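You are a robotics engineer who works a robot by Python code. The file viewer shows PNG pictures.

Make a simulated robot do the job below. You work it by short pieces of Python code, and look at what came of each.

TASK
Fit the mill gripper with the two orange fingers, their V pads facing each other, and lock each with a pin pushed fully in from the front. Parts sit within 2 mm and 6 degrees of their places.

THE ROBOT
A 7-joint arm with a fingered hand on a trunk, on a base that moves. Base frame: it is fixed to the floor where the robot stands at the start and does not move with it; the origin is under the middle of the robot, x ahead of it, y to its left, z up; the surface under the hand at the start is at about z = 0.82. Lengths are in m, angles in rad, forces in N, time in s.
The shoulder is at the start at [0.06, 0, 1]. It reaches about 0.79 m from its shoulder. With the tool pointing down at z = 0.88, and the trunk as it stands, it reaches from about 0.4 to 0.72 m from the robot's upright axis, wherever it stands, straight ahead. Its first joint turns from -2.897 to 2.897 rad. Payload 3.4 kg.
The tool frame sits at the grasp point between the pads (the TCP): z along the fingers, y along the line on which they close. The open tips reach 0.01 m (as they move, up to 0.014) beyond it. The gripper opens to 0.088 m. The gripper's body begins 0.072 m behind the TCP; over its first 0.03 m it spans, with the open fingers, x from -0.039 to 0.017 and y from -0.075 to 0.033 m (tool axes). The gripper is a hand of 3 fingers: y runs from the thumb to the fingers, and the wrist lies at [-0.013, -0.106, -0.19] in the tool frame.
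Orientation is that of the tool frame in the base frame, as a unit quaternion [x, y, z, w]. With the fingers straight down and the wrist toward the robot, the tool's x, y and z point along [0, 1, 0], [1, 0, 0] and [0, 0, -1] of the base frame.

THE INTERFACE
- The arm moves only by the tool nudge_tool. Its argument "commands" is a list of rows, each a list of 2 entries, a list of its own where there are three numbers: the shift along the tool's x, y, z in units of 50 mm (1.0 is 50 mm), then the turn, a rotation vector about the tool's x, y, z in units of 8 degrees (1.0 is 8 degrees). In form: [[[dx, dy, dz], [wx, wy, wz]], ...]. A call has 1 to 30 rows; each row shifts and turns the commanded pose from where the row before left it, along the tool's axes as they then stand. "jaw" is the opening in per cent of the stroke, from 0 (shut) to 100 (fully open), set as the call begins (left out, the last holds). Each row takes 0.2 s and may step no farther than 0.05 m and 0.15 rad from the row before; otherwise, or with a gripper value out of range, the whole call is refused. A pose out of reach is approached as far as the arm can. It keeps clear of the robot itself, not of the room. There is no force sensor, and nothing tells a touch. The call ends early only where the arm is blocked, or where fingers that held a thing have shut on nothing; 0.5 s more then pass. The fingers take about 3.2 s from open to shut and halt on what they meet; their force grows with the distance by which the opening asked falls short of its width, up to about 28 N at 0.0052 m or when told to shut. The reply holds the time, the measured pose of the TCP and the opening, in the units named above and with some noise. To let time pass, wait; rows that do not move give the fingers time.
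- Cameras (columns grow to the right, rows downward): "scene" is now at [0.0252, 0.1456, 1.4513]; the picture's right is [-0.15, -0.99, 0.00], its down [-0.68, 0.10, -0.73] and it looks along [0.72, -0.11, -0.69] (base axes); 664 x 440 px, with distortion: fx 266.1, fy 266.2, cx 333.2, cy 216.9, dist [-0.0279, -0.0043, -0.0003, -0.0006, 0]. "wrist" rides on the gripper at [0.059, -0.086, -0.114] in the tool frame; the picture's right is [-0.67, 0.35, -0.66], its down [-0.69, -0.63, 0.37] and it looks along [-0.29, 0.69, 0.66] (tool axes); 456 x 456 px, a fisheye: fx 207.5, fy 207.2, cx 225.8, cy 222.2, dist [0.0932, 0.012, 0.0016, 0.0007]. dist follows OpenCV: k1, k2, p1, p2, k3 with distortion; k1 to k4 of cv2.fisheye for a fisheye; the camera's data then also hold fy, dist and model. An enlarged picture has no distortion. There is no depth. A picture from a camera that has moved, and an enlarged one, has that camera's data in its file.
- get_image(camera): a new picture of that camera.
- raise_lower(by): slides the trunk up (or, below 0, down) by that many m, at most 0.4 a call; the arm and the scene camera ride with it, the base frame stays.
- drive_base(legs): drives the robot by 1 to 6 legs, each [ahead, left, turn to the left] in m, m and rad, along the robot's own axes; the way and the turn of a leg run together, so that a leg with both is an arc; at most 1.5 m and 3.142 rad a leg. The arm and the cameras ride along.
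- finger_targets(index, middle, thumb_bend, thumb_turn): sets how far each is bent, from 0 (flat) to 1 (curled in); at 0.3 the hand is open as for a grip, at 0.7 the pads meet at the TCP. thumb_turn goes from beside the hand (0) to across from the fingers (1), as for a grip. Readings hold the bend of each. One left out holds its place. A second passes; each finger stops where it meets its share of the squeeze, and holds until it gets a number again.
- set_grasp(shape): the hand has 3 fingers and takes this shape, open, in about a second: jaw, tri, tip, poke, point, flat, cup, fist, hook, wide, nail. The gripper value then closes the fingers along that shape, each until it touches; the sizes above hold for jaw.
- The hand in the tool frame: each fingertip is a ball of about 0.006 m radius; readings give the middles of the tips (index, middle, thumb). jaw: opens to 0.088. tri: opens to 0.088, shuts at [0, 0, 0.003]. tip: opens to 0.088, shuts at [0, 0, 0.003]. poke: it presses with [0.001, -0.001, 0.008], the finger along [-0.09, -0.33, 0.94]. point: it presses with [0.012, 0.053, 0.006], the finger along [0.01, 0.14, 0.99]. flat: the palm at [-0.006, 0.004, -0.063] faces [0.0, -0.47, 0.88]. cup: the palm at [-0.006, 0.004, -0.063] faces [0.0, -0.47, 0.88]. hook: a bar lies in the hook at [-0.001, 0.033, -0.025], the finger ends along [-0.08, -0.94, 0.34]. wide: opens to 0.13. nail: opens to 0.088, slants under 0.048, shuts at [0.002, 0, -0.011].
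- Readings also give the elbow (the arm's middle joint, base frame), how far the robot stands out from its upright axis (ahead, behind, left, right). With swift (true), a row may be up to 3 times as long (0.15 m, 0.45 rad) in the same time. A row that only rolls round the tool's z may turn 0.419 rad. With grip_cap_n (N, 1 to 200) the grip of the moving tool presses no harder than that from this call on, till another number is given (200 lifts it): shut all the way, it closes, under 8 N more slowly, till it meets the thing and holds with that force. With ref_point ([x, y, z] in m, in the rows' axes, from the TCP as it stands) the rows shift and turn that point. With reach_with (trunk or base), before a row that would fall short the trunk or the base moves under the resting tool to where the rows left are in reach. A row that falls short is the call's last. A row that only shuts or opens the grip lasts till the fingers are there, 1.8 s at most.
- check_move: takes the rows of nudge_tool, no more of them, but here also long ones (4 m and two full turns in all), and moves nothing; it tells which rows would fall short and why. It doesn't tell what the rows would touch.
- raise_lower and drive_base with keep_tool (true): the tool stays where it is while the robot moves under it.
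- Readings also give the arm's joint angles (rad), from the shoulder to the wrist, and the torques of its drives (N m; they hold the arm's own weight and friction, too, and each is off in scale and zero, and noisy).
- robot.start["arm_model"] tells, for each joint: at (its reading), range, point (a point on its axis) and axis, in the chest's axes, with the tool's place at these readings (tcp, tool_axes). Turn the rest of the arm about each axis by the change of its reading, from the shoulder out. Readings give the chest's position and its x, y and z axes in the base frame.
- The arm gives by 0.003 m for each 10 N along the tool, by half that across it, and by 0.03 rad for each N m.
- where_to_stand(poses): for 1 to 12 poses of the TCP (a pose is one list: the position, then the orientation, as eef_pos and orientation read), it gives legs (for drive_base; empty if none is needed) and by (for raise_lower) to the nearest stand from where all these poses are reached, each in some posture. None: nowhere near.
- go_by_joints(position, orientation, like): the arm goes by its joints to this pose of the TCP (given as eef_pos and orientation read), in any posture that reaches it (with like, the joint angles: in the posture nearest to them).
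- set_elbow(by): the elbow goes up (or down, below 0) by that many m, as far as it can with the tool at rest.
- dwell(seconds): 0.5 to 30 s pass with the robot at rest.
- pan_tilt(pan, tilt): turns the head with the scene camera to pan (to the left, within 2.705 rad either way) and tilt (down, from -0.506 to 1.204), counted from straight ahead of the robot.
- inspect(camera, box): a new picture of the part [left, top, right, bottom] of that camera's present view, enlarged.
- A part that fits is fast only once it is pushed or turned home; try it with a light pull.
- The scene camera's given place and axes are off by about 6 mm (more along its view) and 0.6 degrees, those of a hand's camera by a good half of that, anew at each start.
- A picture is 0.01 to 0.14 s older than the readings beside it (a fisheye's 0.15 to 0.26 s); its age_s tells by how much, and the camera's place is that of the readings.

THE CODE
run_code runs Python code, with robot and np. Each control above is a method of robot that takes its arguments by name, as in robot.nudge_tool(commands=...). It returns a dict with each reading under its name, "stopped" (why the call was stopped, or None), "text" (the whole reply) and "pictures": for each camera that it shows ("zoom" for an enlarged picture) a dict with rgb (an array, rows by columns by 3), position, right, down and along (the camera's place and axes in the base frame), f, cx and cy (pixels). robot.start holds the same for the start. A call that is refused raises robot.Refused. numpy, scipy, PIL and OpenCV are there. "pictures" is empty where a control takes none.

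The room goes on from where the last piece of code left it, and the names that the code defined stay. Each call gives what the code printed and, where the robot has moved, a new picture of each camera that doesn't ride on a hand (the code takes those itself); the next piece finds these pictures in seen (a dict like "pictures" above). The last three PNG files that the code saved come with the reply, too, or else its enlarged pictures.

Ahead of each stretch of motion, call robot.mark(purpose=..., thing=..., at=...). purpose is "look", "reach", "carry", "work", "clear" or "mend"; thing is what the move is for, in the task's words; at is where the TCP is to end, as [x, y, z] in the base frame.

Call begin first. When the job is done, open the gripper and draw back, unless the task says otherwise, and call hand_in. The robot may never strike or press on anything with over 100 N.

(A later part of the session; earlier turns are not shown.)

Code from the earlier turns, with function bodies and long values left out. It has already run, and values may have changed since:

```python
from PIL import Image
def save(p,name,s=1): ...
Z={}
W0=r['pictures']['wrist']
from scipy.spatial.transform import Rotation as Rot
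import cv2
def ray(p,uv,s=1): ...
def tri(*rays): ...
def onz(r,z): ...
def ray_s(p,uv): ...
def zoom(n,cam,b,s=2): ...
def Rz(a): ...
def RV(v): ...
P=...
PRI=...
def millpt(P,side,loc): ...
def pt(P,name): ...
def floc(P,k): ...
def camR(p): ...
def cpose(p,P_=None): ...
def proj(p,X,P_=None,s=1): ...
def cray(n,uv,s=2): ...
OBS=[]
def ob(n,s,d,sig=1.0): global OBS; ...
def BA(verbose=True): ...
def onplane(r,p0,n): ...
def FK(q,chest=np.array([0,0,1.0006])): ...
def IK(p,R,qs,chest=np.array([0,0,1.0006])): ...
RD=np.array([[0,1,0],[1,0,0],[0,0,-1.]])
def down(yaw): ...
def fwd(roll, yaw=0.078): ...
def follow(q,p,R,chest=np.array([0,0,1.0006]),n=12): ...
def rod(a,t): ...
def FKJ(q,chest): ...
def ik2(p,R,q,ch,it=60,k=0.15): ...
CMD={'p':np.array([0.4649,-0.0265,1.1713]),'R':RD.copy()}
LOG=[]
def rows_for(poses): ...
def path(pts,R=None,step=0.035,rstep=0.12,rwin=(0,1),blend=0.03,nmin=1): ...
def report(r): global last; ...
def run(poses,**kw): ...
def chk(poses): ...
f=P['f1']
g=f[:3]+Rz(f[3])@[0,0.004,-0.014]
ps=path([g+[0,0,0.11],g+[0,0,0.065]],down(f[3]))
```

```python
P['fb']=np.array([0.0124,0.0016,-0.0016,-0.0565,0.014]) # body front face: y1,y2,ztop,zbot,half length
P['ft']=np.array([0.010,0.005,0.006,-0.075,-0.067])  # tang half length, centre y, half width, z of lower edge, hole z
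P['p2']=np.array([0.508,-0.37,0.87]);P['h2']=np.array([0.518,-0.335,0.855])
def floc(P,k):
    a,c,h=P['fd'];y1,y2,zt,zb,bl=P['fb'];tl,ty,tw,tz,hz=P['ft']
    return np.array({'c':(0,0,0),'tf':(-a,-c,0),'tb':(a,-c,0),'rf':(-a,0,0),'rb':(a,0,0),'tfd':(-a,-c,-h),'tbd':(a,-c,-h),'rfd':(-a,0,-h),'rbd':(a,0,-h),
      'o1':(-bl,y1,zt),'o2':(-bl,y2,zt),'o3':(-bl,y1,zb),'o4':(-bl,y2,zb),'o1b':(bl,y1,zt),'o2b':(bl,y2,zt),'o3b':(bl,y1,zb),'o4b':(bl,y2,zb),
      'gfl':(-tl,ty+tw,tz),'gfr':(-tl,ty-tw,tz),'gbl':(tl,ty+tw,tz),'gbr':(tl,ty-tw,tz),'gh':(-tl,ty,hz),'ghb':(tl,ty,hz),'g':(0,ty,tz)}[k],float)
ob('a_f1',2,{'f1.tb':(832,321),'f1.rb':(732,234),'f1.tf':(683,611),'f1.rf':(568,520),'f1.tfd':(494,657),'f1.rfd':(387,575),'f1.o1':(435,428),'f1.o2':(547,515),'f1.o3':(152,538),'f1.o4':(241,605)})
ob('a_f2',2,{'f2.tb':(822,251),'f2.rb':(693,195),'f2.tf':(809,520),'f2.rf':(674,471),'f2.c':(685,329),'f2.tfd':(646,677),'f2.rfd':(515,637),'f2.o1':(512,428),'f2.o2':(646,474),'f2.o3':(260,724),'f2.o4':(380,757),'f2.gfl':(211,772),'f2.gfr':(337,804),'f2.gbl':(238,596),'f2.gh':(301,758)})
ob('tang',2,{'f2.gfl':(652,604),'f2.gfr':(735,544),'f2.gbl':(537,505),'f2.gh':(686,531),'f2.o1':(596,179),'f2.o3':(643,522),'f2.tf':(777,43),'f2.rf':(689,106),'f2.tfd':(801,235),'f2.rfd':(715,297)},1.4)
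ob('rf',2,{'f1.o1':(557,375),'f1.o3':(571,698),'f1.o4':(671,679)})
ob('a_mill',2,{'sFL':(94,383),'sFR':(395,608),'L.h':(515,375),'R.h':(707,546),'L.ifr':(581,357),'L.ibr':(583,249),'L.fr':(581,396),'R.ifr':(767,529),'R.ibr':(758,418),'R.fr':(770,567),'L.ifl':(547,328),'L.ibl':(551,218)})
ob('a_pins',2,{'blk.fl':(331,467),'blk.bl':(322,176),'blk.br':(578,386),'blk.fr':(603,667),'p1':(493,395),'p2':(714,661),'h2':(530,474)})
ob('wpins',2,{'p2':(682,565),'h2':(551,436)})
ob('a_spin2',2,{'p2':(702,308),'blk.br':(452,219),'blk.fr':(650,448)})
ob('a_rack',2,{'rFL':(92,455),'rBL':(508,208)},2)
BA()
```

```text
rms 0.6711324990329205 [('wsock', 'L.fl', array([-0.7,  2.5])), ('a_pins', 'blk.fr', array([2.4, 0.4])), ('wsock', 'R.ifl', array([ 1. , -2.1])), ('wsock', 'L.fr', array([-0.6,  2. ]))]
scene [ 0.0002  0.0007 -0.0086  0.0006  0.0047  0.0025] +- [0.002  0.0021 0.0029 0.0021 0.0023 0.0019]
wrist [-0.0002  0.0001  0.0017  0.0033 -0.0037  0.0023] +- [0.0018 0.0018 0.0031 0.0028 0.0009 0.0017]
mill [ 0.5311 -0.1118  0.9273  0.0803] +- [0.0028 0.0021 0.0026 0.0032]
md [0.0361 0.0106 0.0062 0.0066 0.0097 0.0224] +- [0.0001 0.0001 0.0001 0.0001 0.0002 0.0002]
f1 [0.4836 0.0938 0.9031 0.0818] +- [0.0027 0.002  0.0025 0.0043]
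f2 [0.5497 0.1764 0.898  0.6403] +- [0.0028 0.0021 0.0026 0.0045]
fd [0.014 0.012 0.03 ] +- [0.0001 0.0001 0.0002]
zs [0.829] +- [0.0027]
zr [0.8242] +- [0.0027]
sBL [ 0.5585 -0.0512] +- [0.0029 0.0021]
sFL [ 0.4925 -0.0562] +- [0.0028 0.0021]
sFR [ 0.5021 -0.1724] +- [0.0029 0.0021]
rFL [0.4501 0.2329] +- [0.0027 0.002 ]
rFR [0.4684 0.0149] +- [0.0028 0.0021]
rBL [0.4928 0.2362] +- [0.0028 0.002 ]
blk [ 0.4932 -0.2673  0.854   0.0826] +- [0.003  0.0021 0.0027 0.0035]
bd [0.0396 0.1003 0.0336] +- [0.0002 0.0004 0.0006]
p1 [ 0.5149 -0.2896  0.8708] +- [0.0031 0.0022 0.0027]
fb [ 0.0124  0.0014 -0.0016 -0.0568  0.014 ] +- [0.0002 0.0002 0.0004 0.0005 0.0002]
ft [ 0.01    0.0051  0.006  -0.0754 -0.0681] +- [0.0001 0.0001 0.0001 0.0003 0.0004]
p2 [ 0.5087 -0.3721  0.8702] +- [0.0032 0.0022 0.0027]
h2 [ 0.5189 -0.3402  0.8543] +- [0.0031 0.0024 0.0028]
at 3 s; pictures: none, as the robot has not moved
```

```python
f=P['f1'];g=f[:3]+Rz(f[3])@[0,0.004,-0.014]
robot.mark(purpose='reach',thing='orange finger in the rack',at=g.tolist())
run(path([g],down(f[3]),step=0.022))
def grip(j,**kw): return run([(CMD['p'],CMD['R'])],jaw=j,**kw)
grip(0,grip_cap_n=20)
zoom('b_f1','wrist',[150,205,280,335],2);zoom('b_s','scene',[300,228,352,272],2)
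print((Z['b_f1']['position']-CMD['p'])@CMD['R'])
```

```text
stopped None t 4.1 pos [0.4829, 0.098, 0.8884] err [-0.0004  0.0002 -0.0007] rot err [0.0028 0.0001 0.0017]
 width 0.0544 tips [[0.0058, 0.0335, 0.0047], [-0.0093, 0.0331, 0.0031], [-0.0006, -0.034, 0.0018]] bend [0.45, 0.45, 0.46, 0.99]
 q [-0.093, 0.133, 0.145, 2.14, -0.428, 0.253, 0.531] tau [0.03, -8.01, -0.02, -4.86, -0.13, -0.44, 0.07] chest [0.0001, 0.0002, 1.0007] elbow [0.1271, 0.0131, 1.2539]
stopped None t 6.2 pos [0.4832, 0.0982, 0.8882] err [-0.0001  0.0004 -0.0009] rot err [0.0028 0.0001 0.0017]
 width 0.0214 tips [[0.0061, 0.0169, 0.004], [-0.0088, 0.0184, 0.0031], [0.0002, -0.0183, 0.0019]] bend [0.6, 0.59, 0.59, 1.0]
 q [-0.096, 0.133, 0.143, 2.14, -0.435, 0.251, 0.539] tau [-0.32, -6.82, 0.11, -4.64, -0.08, -0.14, 0.02] chest [0.0003, 0.0002, 1.0007] elbow [0.1271, 0.0131, 1.2539]
[ 0.0583 -0.0854 -0.1135]
at 6 s; pictures: scene, b_f1.png, b_s.png
```

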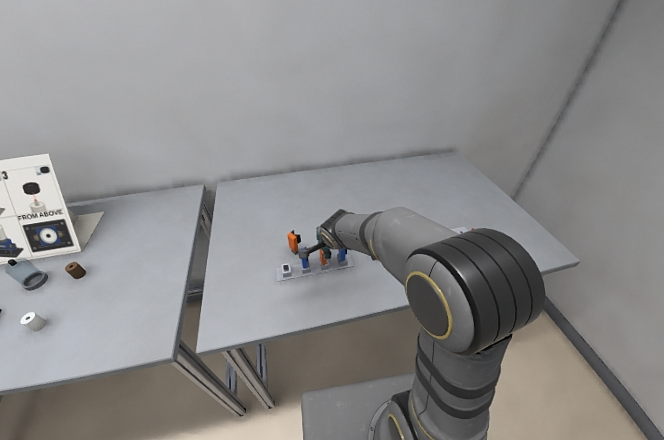

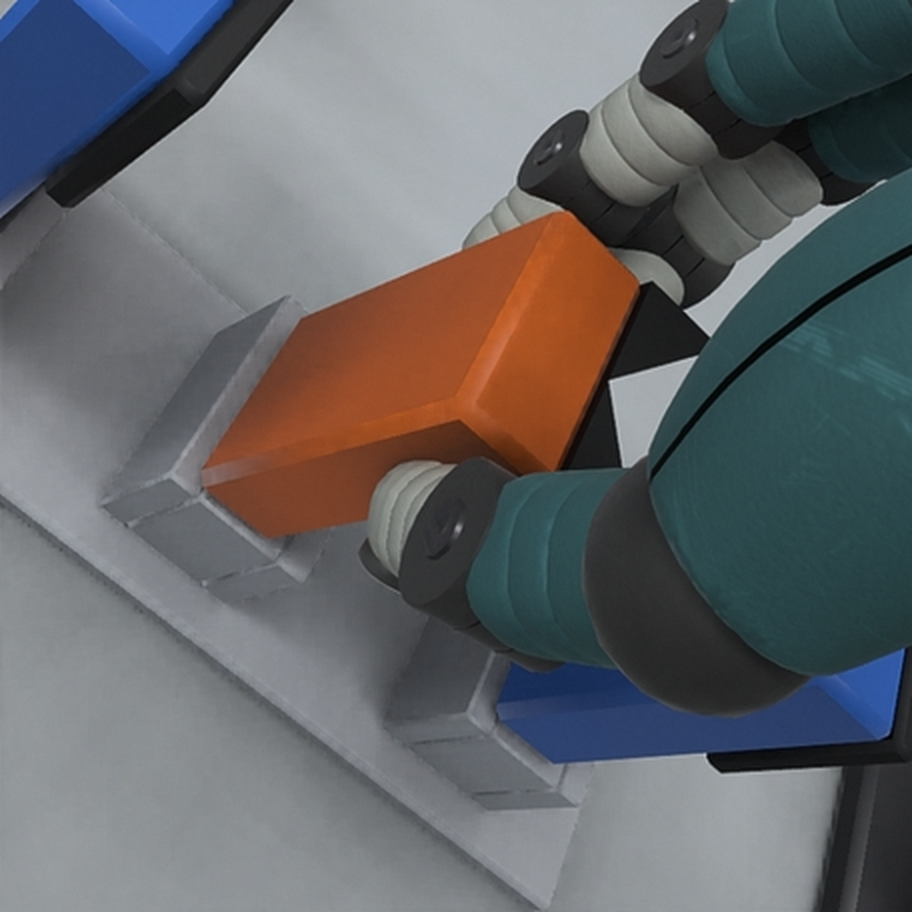

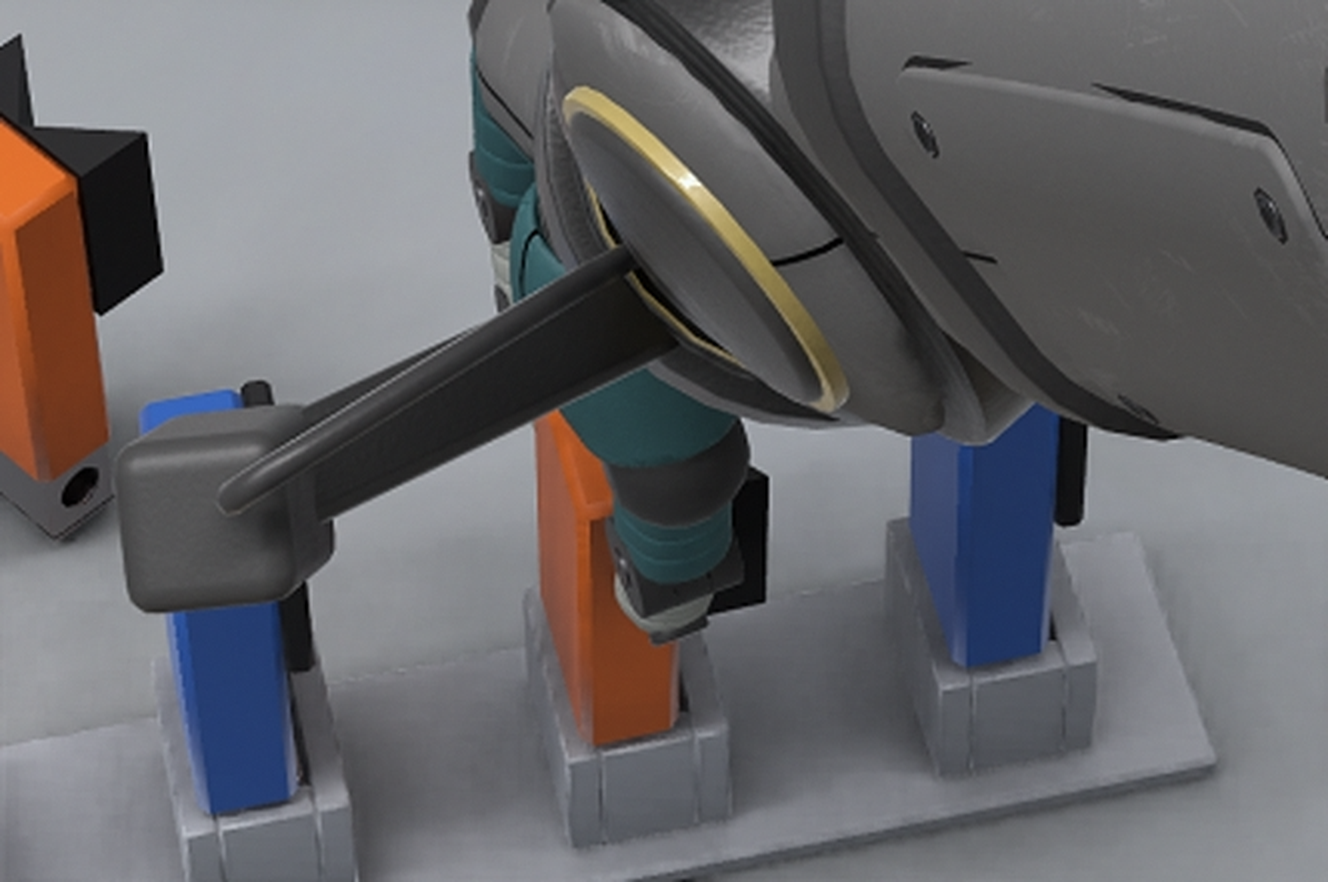

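```python
c=pt(P,'L.c');tg=c+Rz(P['mill'][3])@[0,-0.001,0.065+0.010]
robot.mark(purpose='carry',thing='first orange finger to the left socket',at=(tg-[0,0,0.032]).tolist())
p=CMD['p']
ps=path([[p[0],p[1],1.025],[tg[0],tg[1],1.025],tg],down(P['mill'][3]),step=0.028,blend=0.05)
if chk(ps):
    run(ps)
    zoom('c_w','wrist',[140,205,280,345],2);zoom('c_w2','wrist',[150,255,220,325],2);zoom('c_s','scene',[360,180,425,240],2)
    print((Z['c_w']['position']-CMD['p'])@CMD['R'])
```

```text
13 every row is in reach
fingertips at the last pose, as now bent (base frame): [[0.545, -0.07, 0.998], [0.547, -0.084, 0.999], [0.51, -0.078, 1.0]]
stopped None t 9.3 pos [0.5292, -0.0784, 1.0008] err [ 0.001  -0.0016 -0.0015] rot err [-0.0015  0.0014 -0.0025]
 width 0.0213 tips [[0.007, 0.016, 0.003], [-0.0086, 0.0168, 0.0032], [0.001, -0.0185, 0.0022]] bend [0.6, 0.6, 0.59, 1.0]
 q [0.216, 0.141, -0.054, 1.738, 0.344, 0.674, -0.553] tau [-0.1, -9.57, -0.07, -5.78, 0.18, -0.49, 0.02] chest [0.0003, -0.0001, 1.0006] elbow [0.1282, -0.016, 1.2576]
[ 0.0573 -0.0856 -0.1135]
at 9 s; pictures: scene, c_w.png, c_w2.png, c_s.png
```

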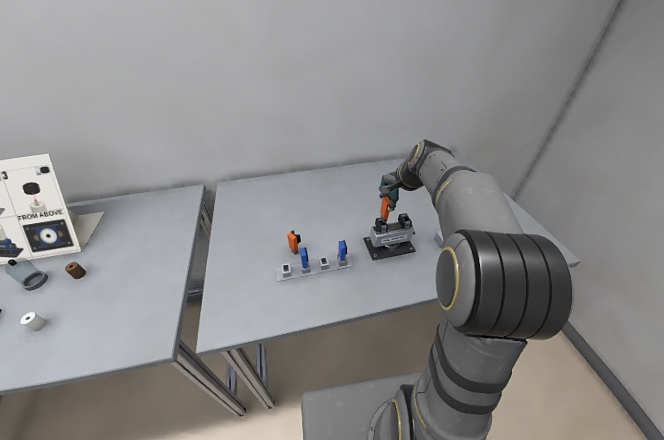

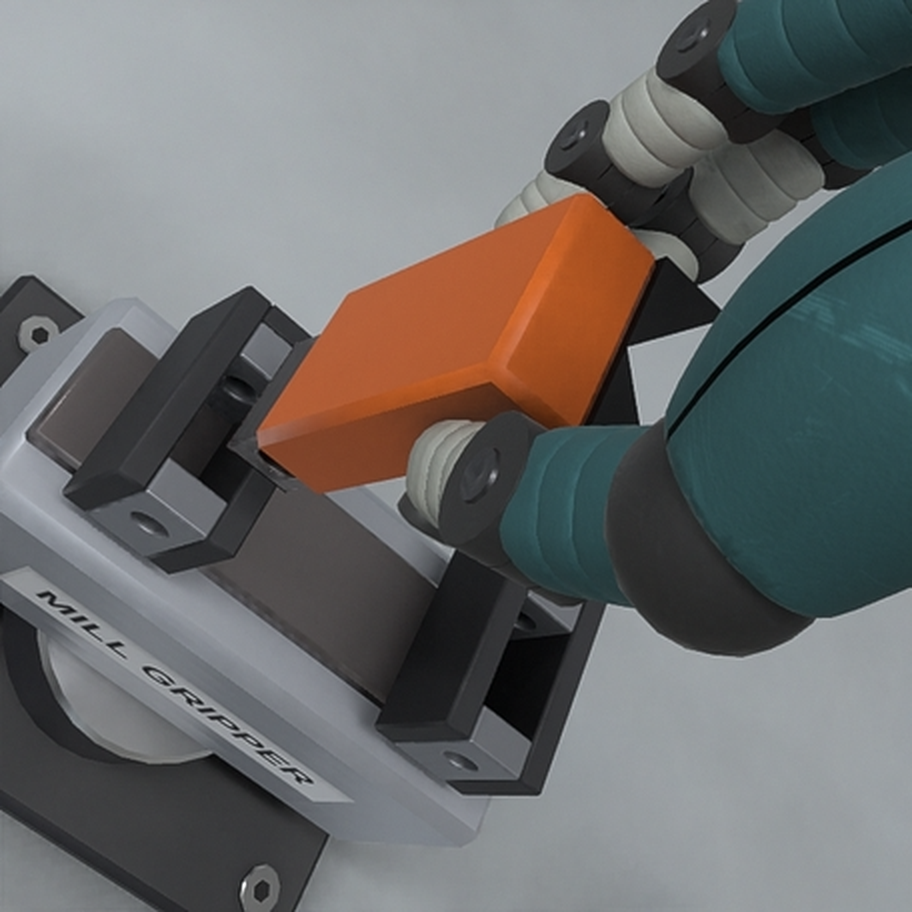

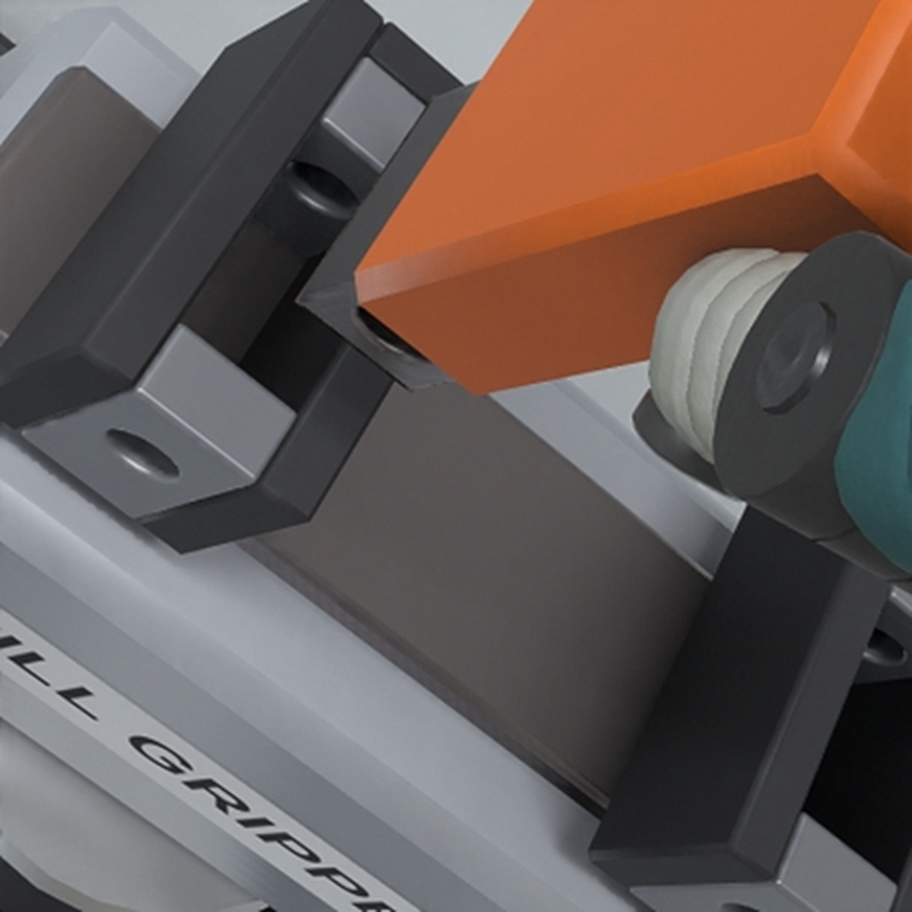

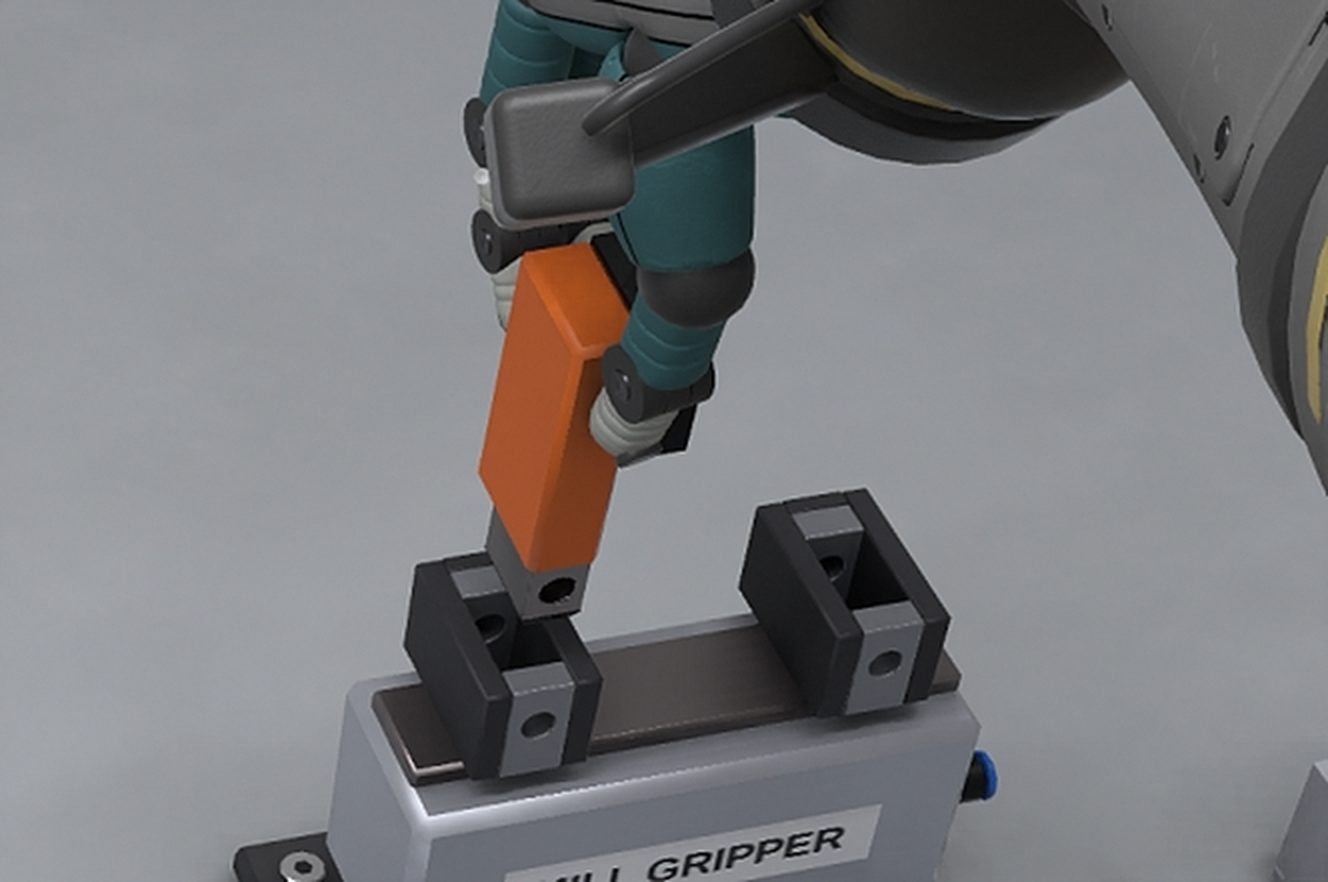

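```python
_pt=pt
def pt(P,name):
    a=name.split('.')
    if a[0][0]=='F': f=P[a[0]];return f[:3]+RV(np.r_[f[3:5],0])@Rz(f[5])@floc(P,a[1])
    return _pt(P,name)
def cpose(p,P_=None):
    P_=P_ or P
    if 'R' not in p: p['R']=camR(p)
    c=P_[p['cam']]
    if p.get('v') in P_: c=c+P_[p['v']]
    return p['position']+p['R']@c[:3],p['R']@cv2.Rodrigues(c[3:].copy())[0]
def Rz(a): c,s=np.cos(a),np.sin(a);return np.array([[c,-s,0],[s,c,0],[0,0,1.]])
def RV(v): return cv2.Rodrigues(np.array(v,float))[0]
def view(tag):
    for n in Z:
        if n.startswith(tag+'_') and Z[n]['cam']=='wrist': Z[n]['v']='v'+tag
    P['v'+tag]=np.zeros(6);PRI['v'+tag]=(np.zeros(6),np.array([.0003]*3+[.001]*3))
view('a');view('c')
P['F1c']=np.r_[CMD['p']+[0,-0.004,0.014],0,0,0.08]
ob('c_w2',2,{'L.fl':(135,388),'L.fr':(255,480),'L.ifl':(179,323),'L.ifr':(297,413),'L.ibl':(321,119),'L.bl':(365,56),'L.h':(143,452),'F1c.gfl':(297,301),'F1c.gfr':(413,390),'F1c.gbl':(437,98),'F1c.o3':(361,307),'F1c.o4':(477,396),'F1c.o1':(817,174),'R.ifl':(805,813),'R.fl':(775,881)})
ob('c_w',2,{'F1c.rb':(667,256),'F1c.c':(626,337),'sBL':(38,334),'sFR':(261,890),'R.h':(461,760),'R.fr':(519,780),'R.ifr':(532,743),'R.ifl':(484,706),'R.fl':(468,743)})
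ob('c_s',2,{'F1c.gfl':(525,618),'F1c.gfr':(581,609),'F1c.gbl':(485,547),'F1c.gh':(557,590),'F1c.o3':(538,571),'F1c.o4':(591,562),'F1c.o1':(586,360),'F1c.tfd':(687,447),'L.h':(538,724),'R.h':(885,662),'L.ifl':(502,672),'L.ifr':(563,661),'R.ifl':(851,611),'R.ifr':(910,600),'sBL':(303,867)})
BA(False)
def rel(F,S,flip=False):
    f=P[F];Rf=RV(np.r_[f[3:5],0])@Rz(f[5]);Rm=Rz(P['mill'][3]+(np.pi if flip else 0))
    d=(pt(P,F+'.g')-pt(P,S+'.c'))@Rz(P['mill'][3]);w=Rot.from_matrix(Rf@Rm.T).as_rotvec()
    print('tang-slot mm',d*1000,'rot deg',np.degrees(w));return d,w
rel('F1c','L')
for k in ('scene','wrist','va','vc','mill','md'): print(k,P[k])
```

```text
rms 0.7541493505181626 [('c_w', 'F1c.c', array([-1.5,  4.6])), ('c_w2', 'L.ibl', array([ 1.8, -2.3])), ('c_w', 'F1c.rb', array([-2.6,  0.8])), ('a_f1', 'f1.o3', array([-2.3, -0.8]))]
tang-slot mm [ 1.7983 -3.553  11.4086] rot deg [-0.1209 -3.5745  0.7405]
scene [ 0.0011 -0.0004 -0.0078  0.0002  0.0024  0.0007]
wrist [-0.0006 -0.0005  0.0022  0.0047 -0.0024  0.0022]
va [ 0.0003 -0.0002 -0.0002 -0.0002  0.0007 -0.0015]
vc [-0.0006  0.0002  0.0003 -0.     -0.0001 -0.0002]
mill [ 0.5319 -0.1109  0.9282  0.0819]
md [0.036  0.0106 0.0062 0.0064 0.0096 0.0223]
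at 9 s; pictures: none, as the robot has not moved
```

```python
def fpose(f): return f[:3],RV(np.r_[f[3:5],0])@Rz(f[5])
def box_edges(lo,hi):
    E=[]
    for ax in range(3):
        o=[k for k in range(3) if k!=ax]
        for a in (lo,hi):
            for b in (lo,hi):
                p=np.zeros(3);p[o[0]]=a[o[0]];p[o[1]]=b[o[1]];q=p.copy();p[ax]=lo[ax];q[ax]=hi[ax];E.append((p,q))
    return E
def fedges(F):
    L=[('o1','o2'),('o1','o3'),('o3','o4'),('o2','o4'),('gfl','gfr'),('gfl','gbl'),('gbl','gbr'),('gbr','gfr'),('rb','tb'),('tb','c'),('c','tf'),('tf','rf'),('tf','tfd'),('tfd','rfd'),('tb','tbd'),('o1b','o3b'),('o1b','o2b'),('o2b','o4b'),('o3b','o4b')]
    return [(pt(P,F+'.'+a),pt(P,F+'.'+b)) for a,b in L]
def sedges(S):
    L=[('fl','fr'),('ifl','ifr'),('ibl','ibr'),('bl','br'),('fl','bl'),('fr','br'),('fl','dl'),('fr','dr'),('dl','dr')]
    return [(pt(P,S+'.'+a),pt(P,S+'.'+b)) for a,b in L]
def overlay(n,E,s=2,out=None,gamma=1):
    im=cv2.resize(Z[n]['rgb'],None,fx=s,fy=s,interpolation=cv2.INTER_CUBIC)
    if gamma!=1: im=(255*(im/255.)**gamma).astype(np.uint8)
    for a,b in E:
        u=proj(Z[n],np.array([a,b]),s=s)*16
        cv2.line(im,tuple(int(x) for x in u[0]),tuple(int(x) for x in u[1]),(0,255,0),1,cv2.LINE_AA,4)
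    Image.fromarray(im).save(out or n+'_o.png')
zoom('c_s2','scene',[368,194,400,232],2)
E=fedges('F1c')+sedges('L')+sedges('R')
overlay('c_w',E);overlay('c_w2',E);overlay('c_s2',E)
```

```text
at 9 s; pictures: c_w_o.png, c_w2_o.png, c_s2_o.png
```

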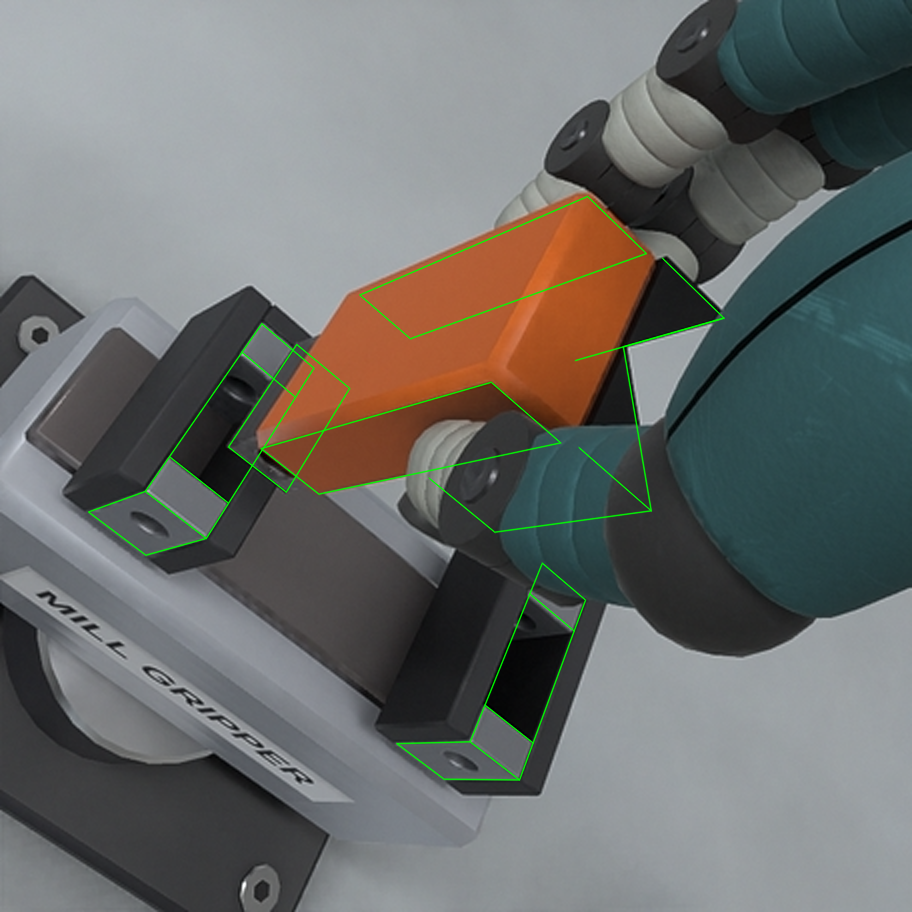

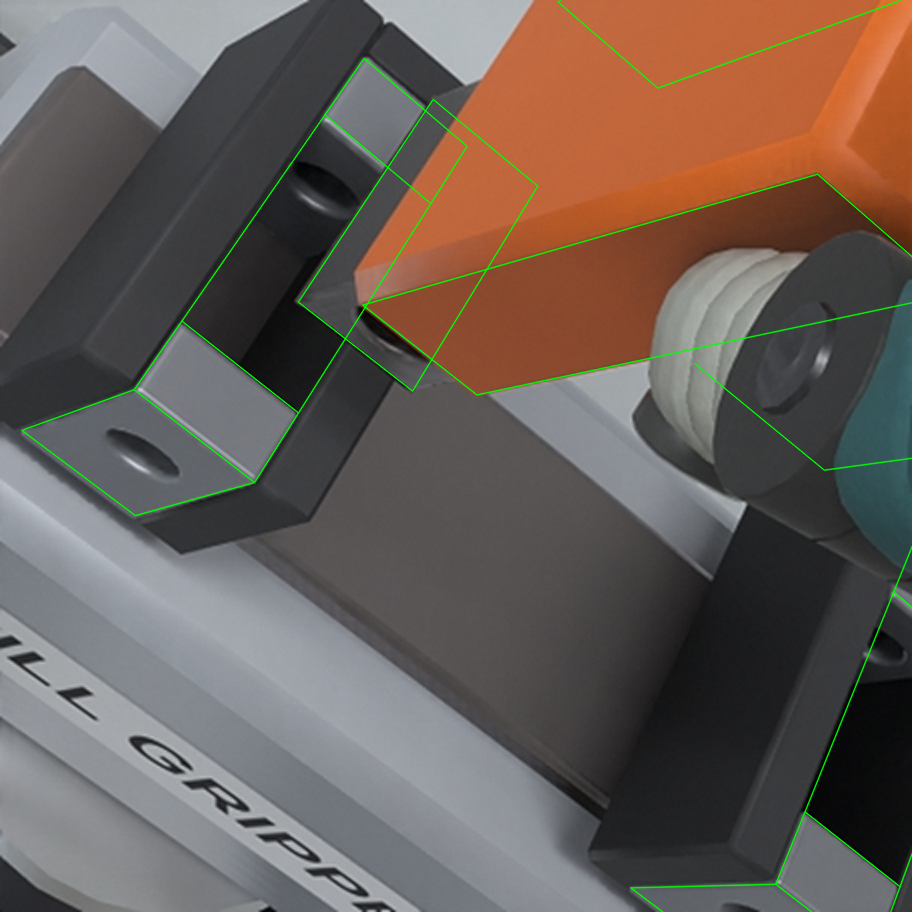

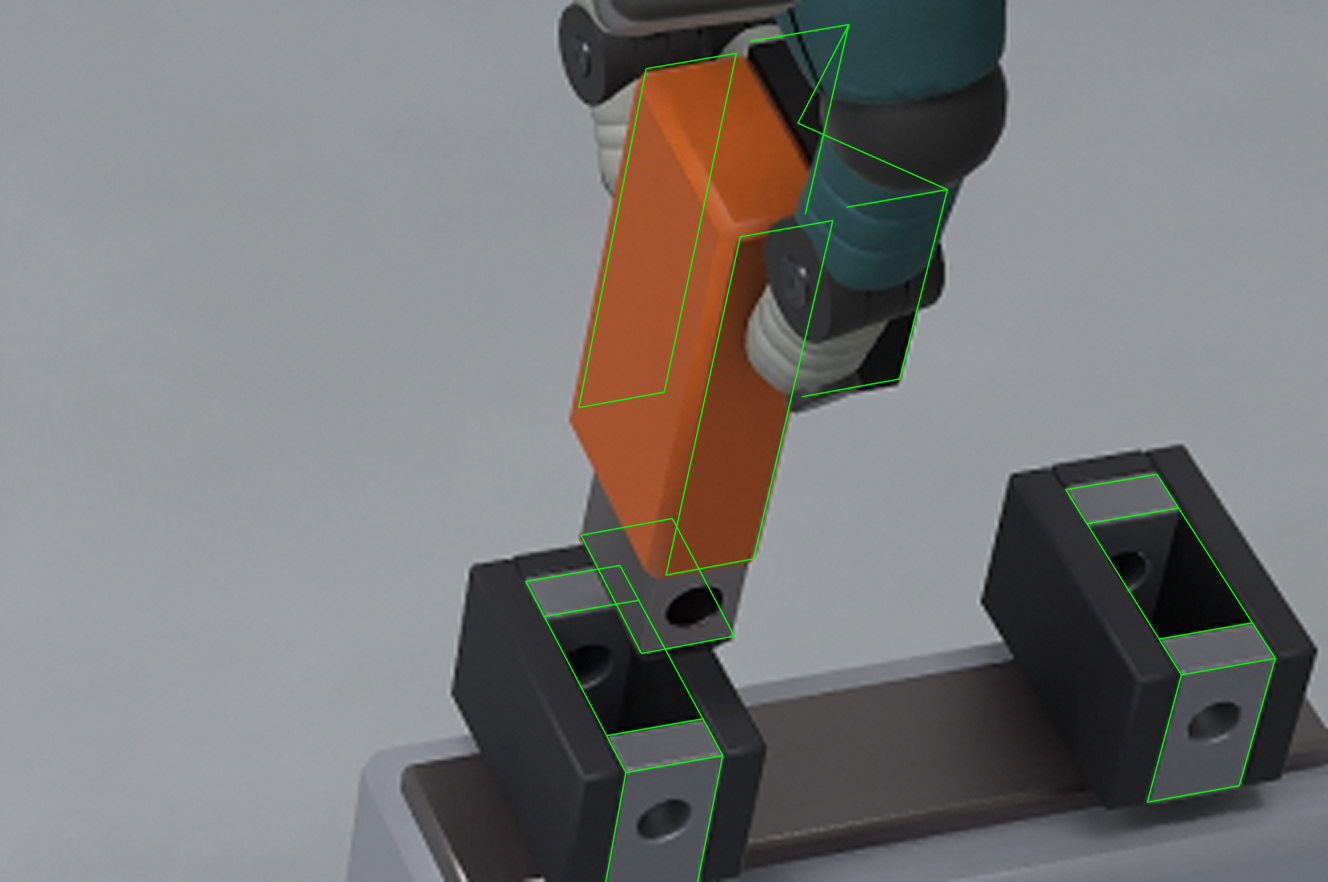

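```python
def corrected(cur,goal,w):
    Rc=RV(-np.array(w));return goal+Rc@(CMD['p']-cur),Rc@CMD['R']
d,w=rel('F1c','L')
p,R=corrected(pt(P,'F1c.g'),pt(P,'L.c')+[0,0,0.004],w)
run(path([p],R,nmin=3))
def shots(tag,wb,wb2,sb):
    zoom(tag+'_w','wrist',wb,2);zoom(tag+'_w2','wrist',wb2,2);zoom(tag+'_s','scene',sb,2)
    print('cam',(Z[tag+'_w']['position']-CMD['p'])@CMD['R'])
shots('d',[140,205,280,345],[150,255,220,325],[368,194,400,232])
def carry_pose(F0,n0,n1):
    o0,R0=cpose(Z[n0]);o1,R1=cpose(Z[n1]);t,Rf=fpose(P[F0]);t=o1+R1@R0.T@(t-o0);Rf=R1@R0.T@Rf
    z=Rf[:,2];ax=np.cross([0,0,1],z);ax*=np.arcsin(np.linalg.norm(ax))/max(np.linalg.norm(ax),1e-9);Y=RV(ax).T@Rf
    return np.r_[t,ax[:2],np.arctan2(Y[1,0],Y[0,0])]
view('d');P['vd']=P['vc'].copy();P['F1d']=carry_pose('F1c','c_w','d_w');rel('F1d','L')
E=fedges('F1d')+sedges('L')+sedges('R')
overlay('d_w2',E);overlay('d_s',E);save(Z['d_w2'],'d_w2.png',2)
```

```text
tang-slot mm [ 1.7983 -3.553  11.4086] rot deg [-0.1209 -3.5745  0.7405]
stopped None t 10.3 pos [0.5294, -0.0749, 0.9938] err [-0.0007 -0.0014 -0.0011] rot err [ 0.0023  0.0015 -0.0038]
 width 0.0213 tips [[0.007, 0.016, 0.003], [-0.0086, 0.0168, 0.0032], [0.001, -0.0185, 0.0022]] bend [0.6, 0.6, 0.59, 1.0]
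 q [0.194, 0.19, -0.061, 1.681, 0.286, 0.733, -0.471] tau [-0.13, -9.61, -0.23, -6.46, 0.1, -0.4, -0.02] chest [0.0004, -0.0001, 1.0006] elbow [0.1389, -0.0192, 1.2492]
cam [ 0.057  -0.0856 -0.1123]
tang-slot mm [-0.4949  0.464   2.3569] rot deg [ 0.33    0.089  -0.2046]
at 10 s; pictures: scene, d_w2_o.png, d_s_o.png, d_w2.png
```

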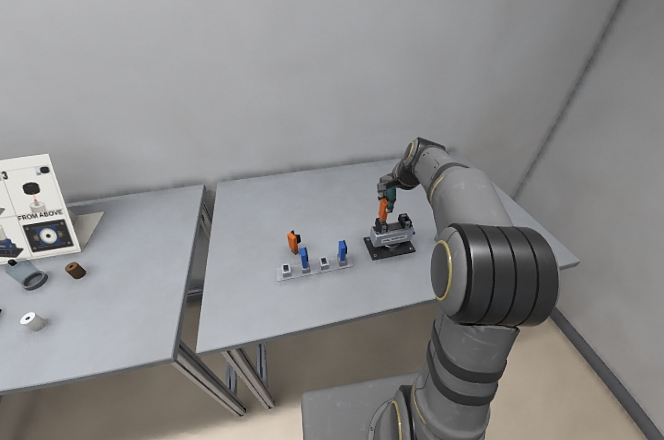

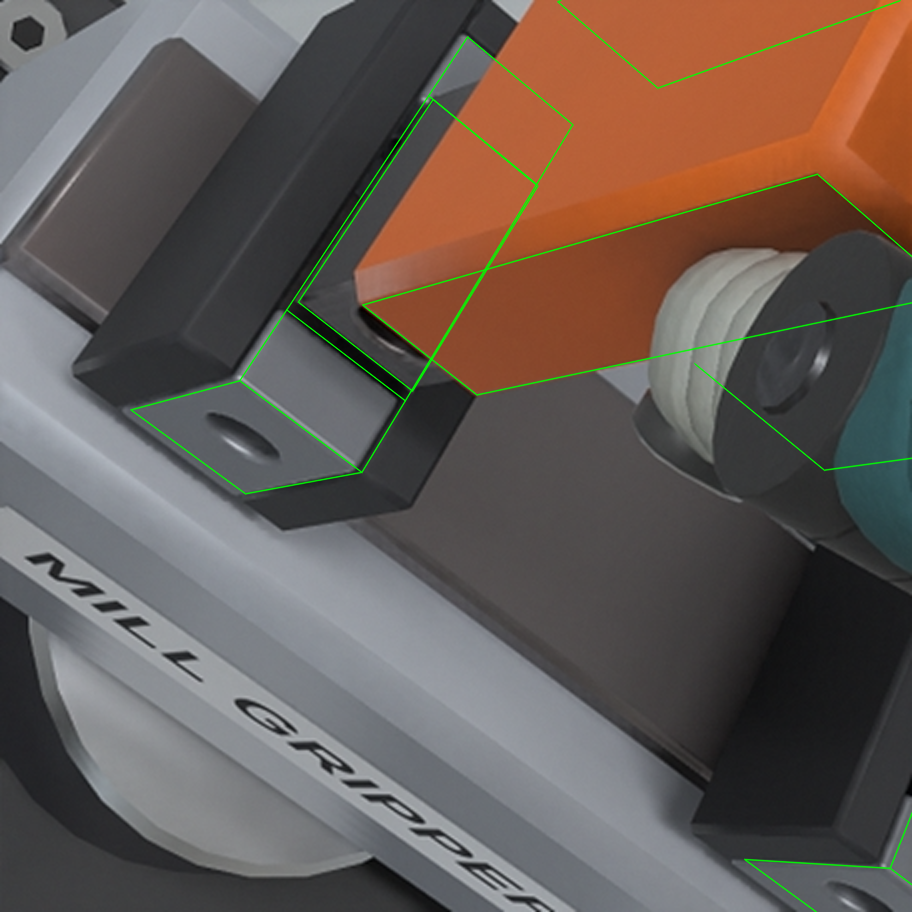

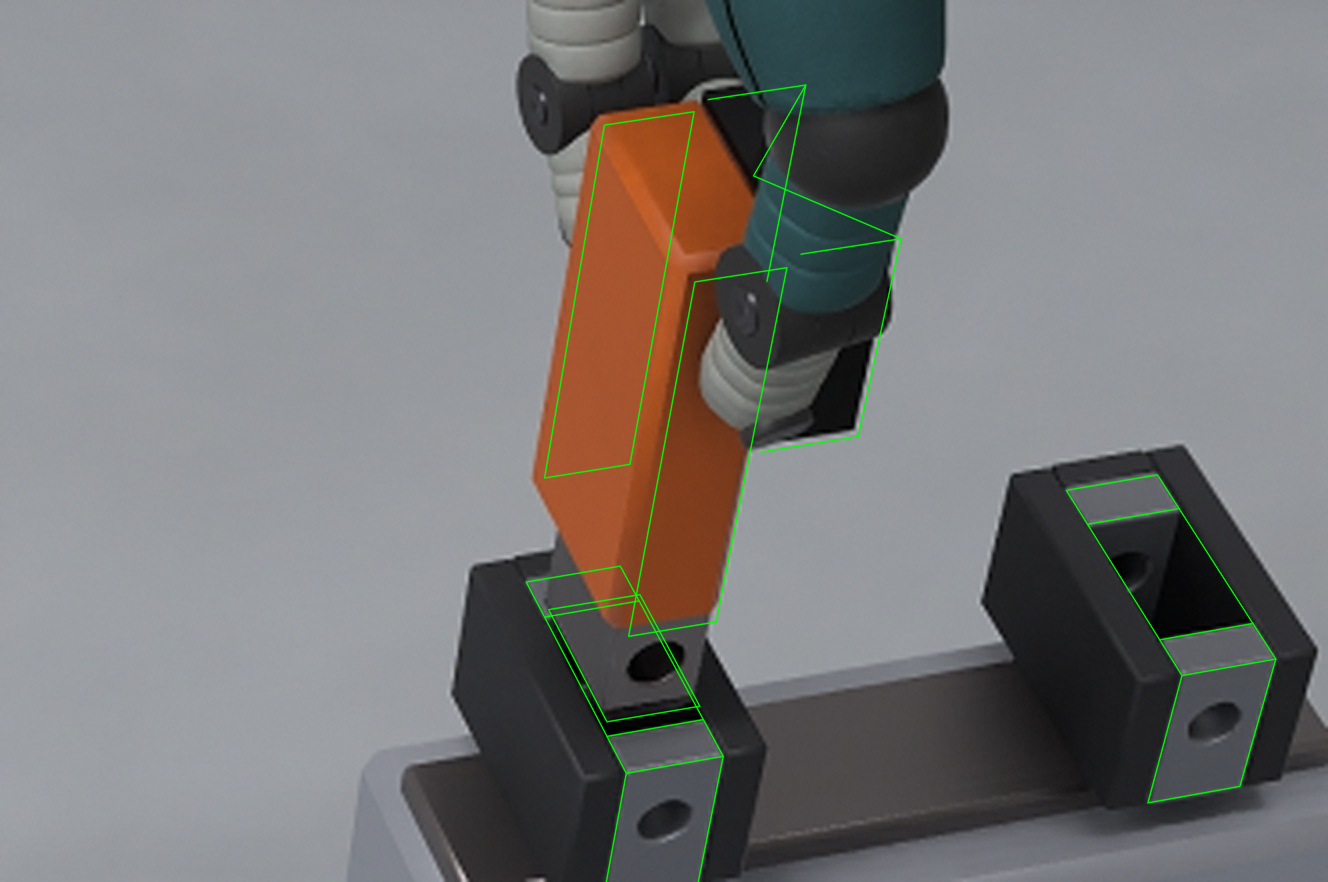

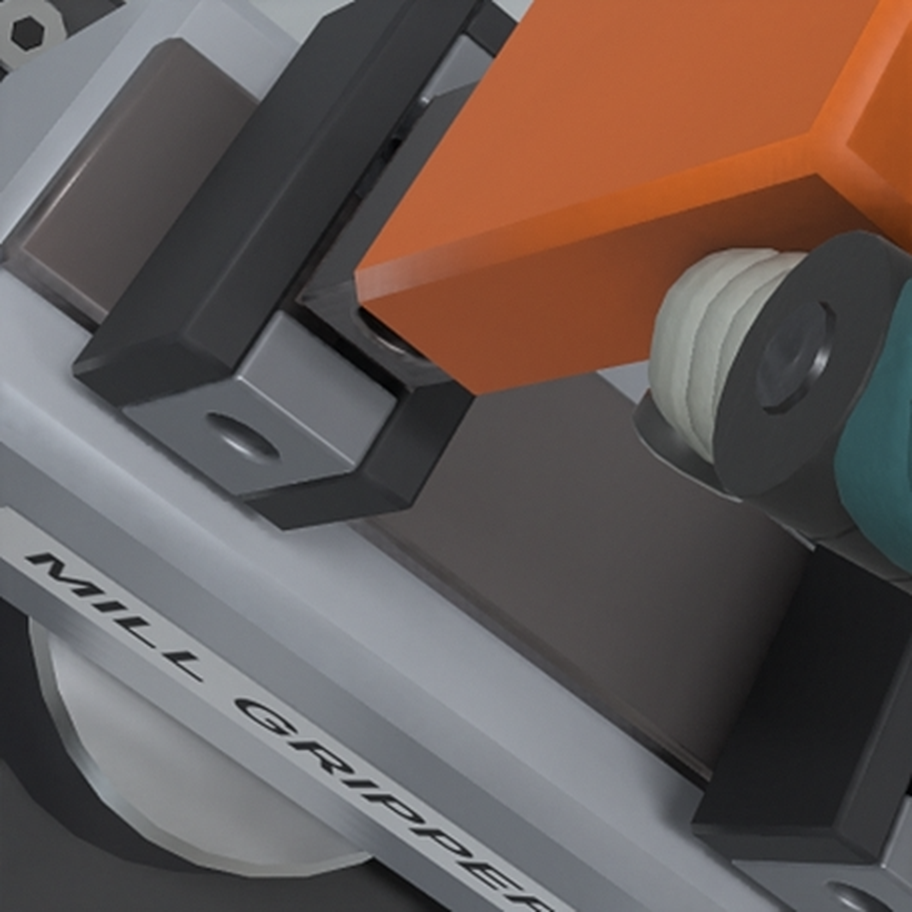

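```python
VN=np.array([.0007]*3+[.002]*3)
def view(tag):
    for n in Z:
        if n.startswith(tag+'_') and Z[n]['cam']=='wrist': Z[n]['v']='v'+tag
    P.setdefault('v'+tag,np.zeros(6));PRI['v'+tag]=(np.zeros(6),VN)
for t in 'acd0': view(t)
for n in ('wpins','wmill','wrack','wsock'): Z[n]['v']='v0'
OBS=[o for o in OBS if o[2]!='F1c.c']
ob('d_w2',2,{'L.fl':(236,377),'L.fr':(357,470),'L.ifl':(280,311),'L.ifr':(399,401),'L.ibl':(422,101),'L.bl':(463,35),'L.h':(243,437),'F1d.gfl':(297,301),'F1d.gfr':(413,390),'F1d.gbl':(435,98),'F1d.o3':(361,307),'F1d.o4':(477,396),'F1d.o1':(817,174),'R.fl':(884,864),'sBL':(28,33)})
ob('d_w',2,{'F1d.rb':(667,256)})
ob('d_s',2,{'F1d.gfl':(605,713),'F1d.gfr':(698,697),'F1d.gh':(656,661),'F1d.o3':(626,628),'F1d.o4':(714,614),'F1d.o1':(692,275),'F1d.tfd':(854,429),'L.h':(663,819),'R.h':(1214,720)})
BA(False);rel('F1c','L');d,w=rel('F1d','L')
for k in ('scene','wrist','v0','va','vc','vd','mill','md'): print(k,P[k])
```

```text
rms 0.7095624536640449 [('c_w2', 'L.ibl', array([ 1.8, -2.5])), ('c_w', 'F1c.rb', array([-2.1,  1.3])), ('d_s', 'F1d.gh', array([2.3, 0.6])), ('d_w2', 'L.ibl', array([ 0.5, -2.3]))]
tang-slot mm [ 1.8774 -3.6435 11.2674] rot deg [-0.2405 -3.7289  0.5332]
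tang-slot mm [-0.9723  0.8763  4.5446] rot deg [ 0.0307 -0.3653 -0.5095]
scene [ 0.0021 -0.0011 -0.007  -0.0005  0.0016  0.0021]
wrist [-0.0007 -0.0005  0.0035  0.0033 -0.0016  0.0028]
v0 [ 0.0007  0.0001  0.0001  0.0007 -0.002   0.0014]
va [ 0.0006 -0.0005 -0.0003 -0.0001 -0.0007 -0.001 ]
vc [-0.0008  0.0003  0.0005  0.0003  0.0001 -0.0003]
vd [-0.0006 -0.     -0.0002 -0.0002  0.0025  0.0006]
mill [ 0.5326 -0.1113  0.9273  0.0803]
md [0.036  0.0106 0.0062 0.0064 0.0096 0.0224]
at 10 s; pictures: none, as the robot has not moved
```

```python
robot.mark(purpose='work',thing='press first orange finger into the left socket',at=(CMD['p']-[0,0,0.023]).tolist())
c=Rz(P['mill'][3])@[0.0007,-0.0006,0]
p=CMD['p']+c;R=CMD['R']
run([(p+[0,0,-z],R) for z in (0.001,0.003,0.006,0.009)])
shots('e',[140,205,280,345],[150,255,220,325],[368,194,400,232])
```

```text
stopped None t 11.5 pos [0.5309, -0.0745, 0.986] err [ 0.0001 -0.0005  0.0001] rot err [-0.0032 -0.0015 -0.0008]
 width 0.0213 tips [[0.007, 0.016, 0.003], [-0.0086, 0.0168, 0.0032], [0.001, -0.0185, 0.0022]] bend [0.6, 0.6, 0.59, 1.0]
 q [0.195, 0.197, -0.058, 1.7, 0.293, 0.705, -0.487] tau [0.07, -9.13, -0.09, -5.56, 0.23, -0.34, 0.0] chest [0.0004, -0.0001, 1.0006] elbow [0.1446, -0.0166, 1.2503]
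cam [ 0.0584 -0.0866 -0.1133]
at 12 s; pictures: scene, e_w.png, e_w2.png, e_s.png
```

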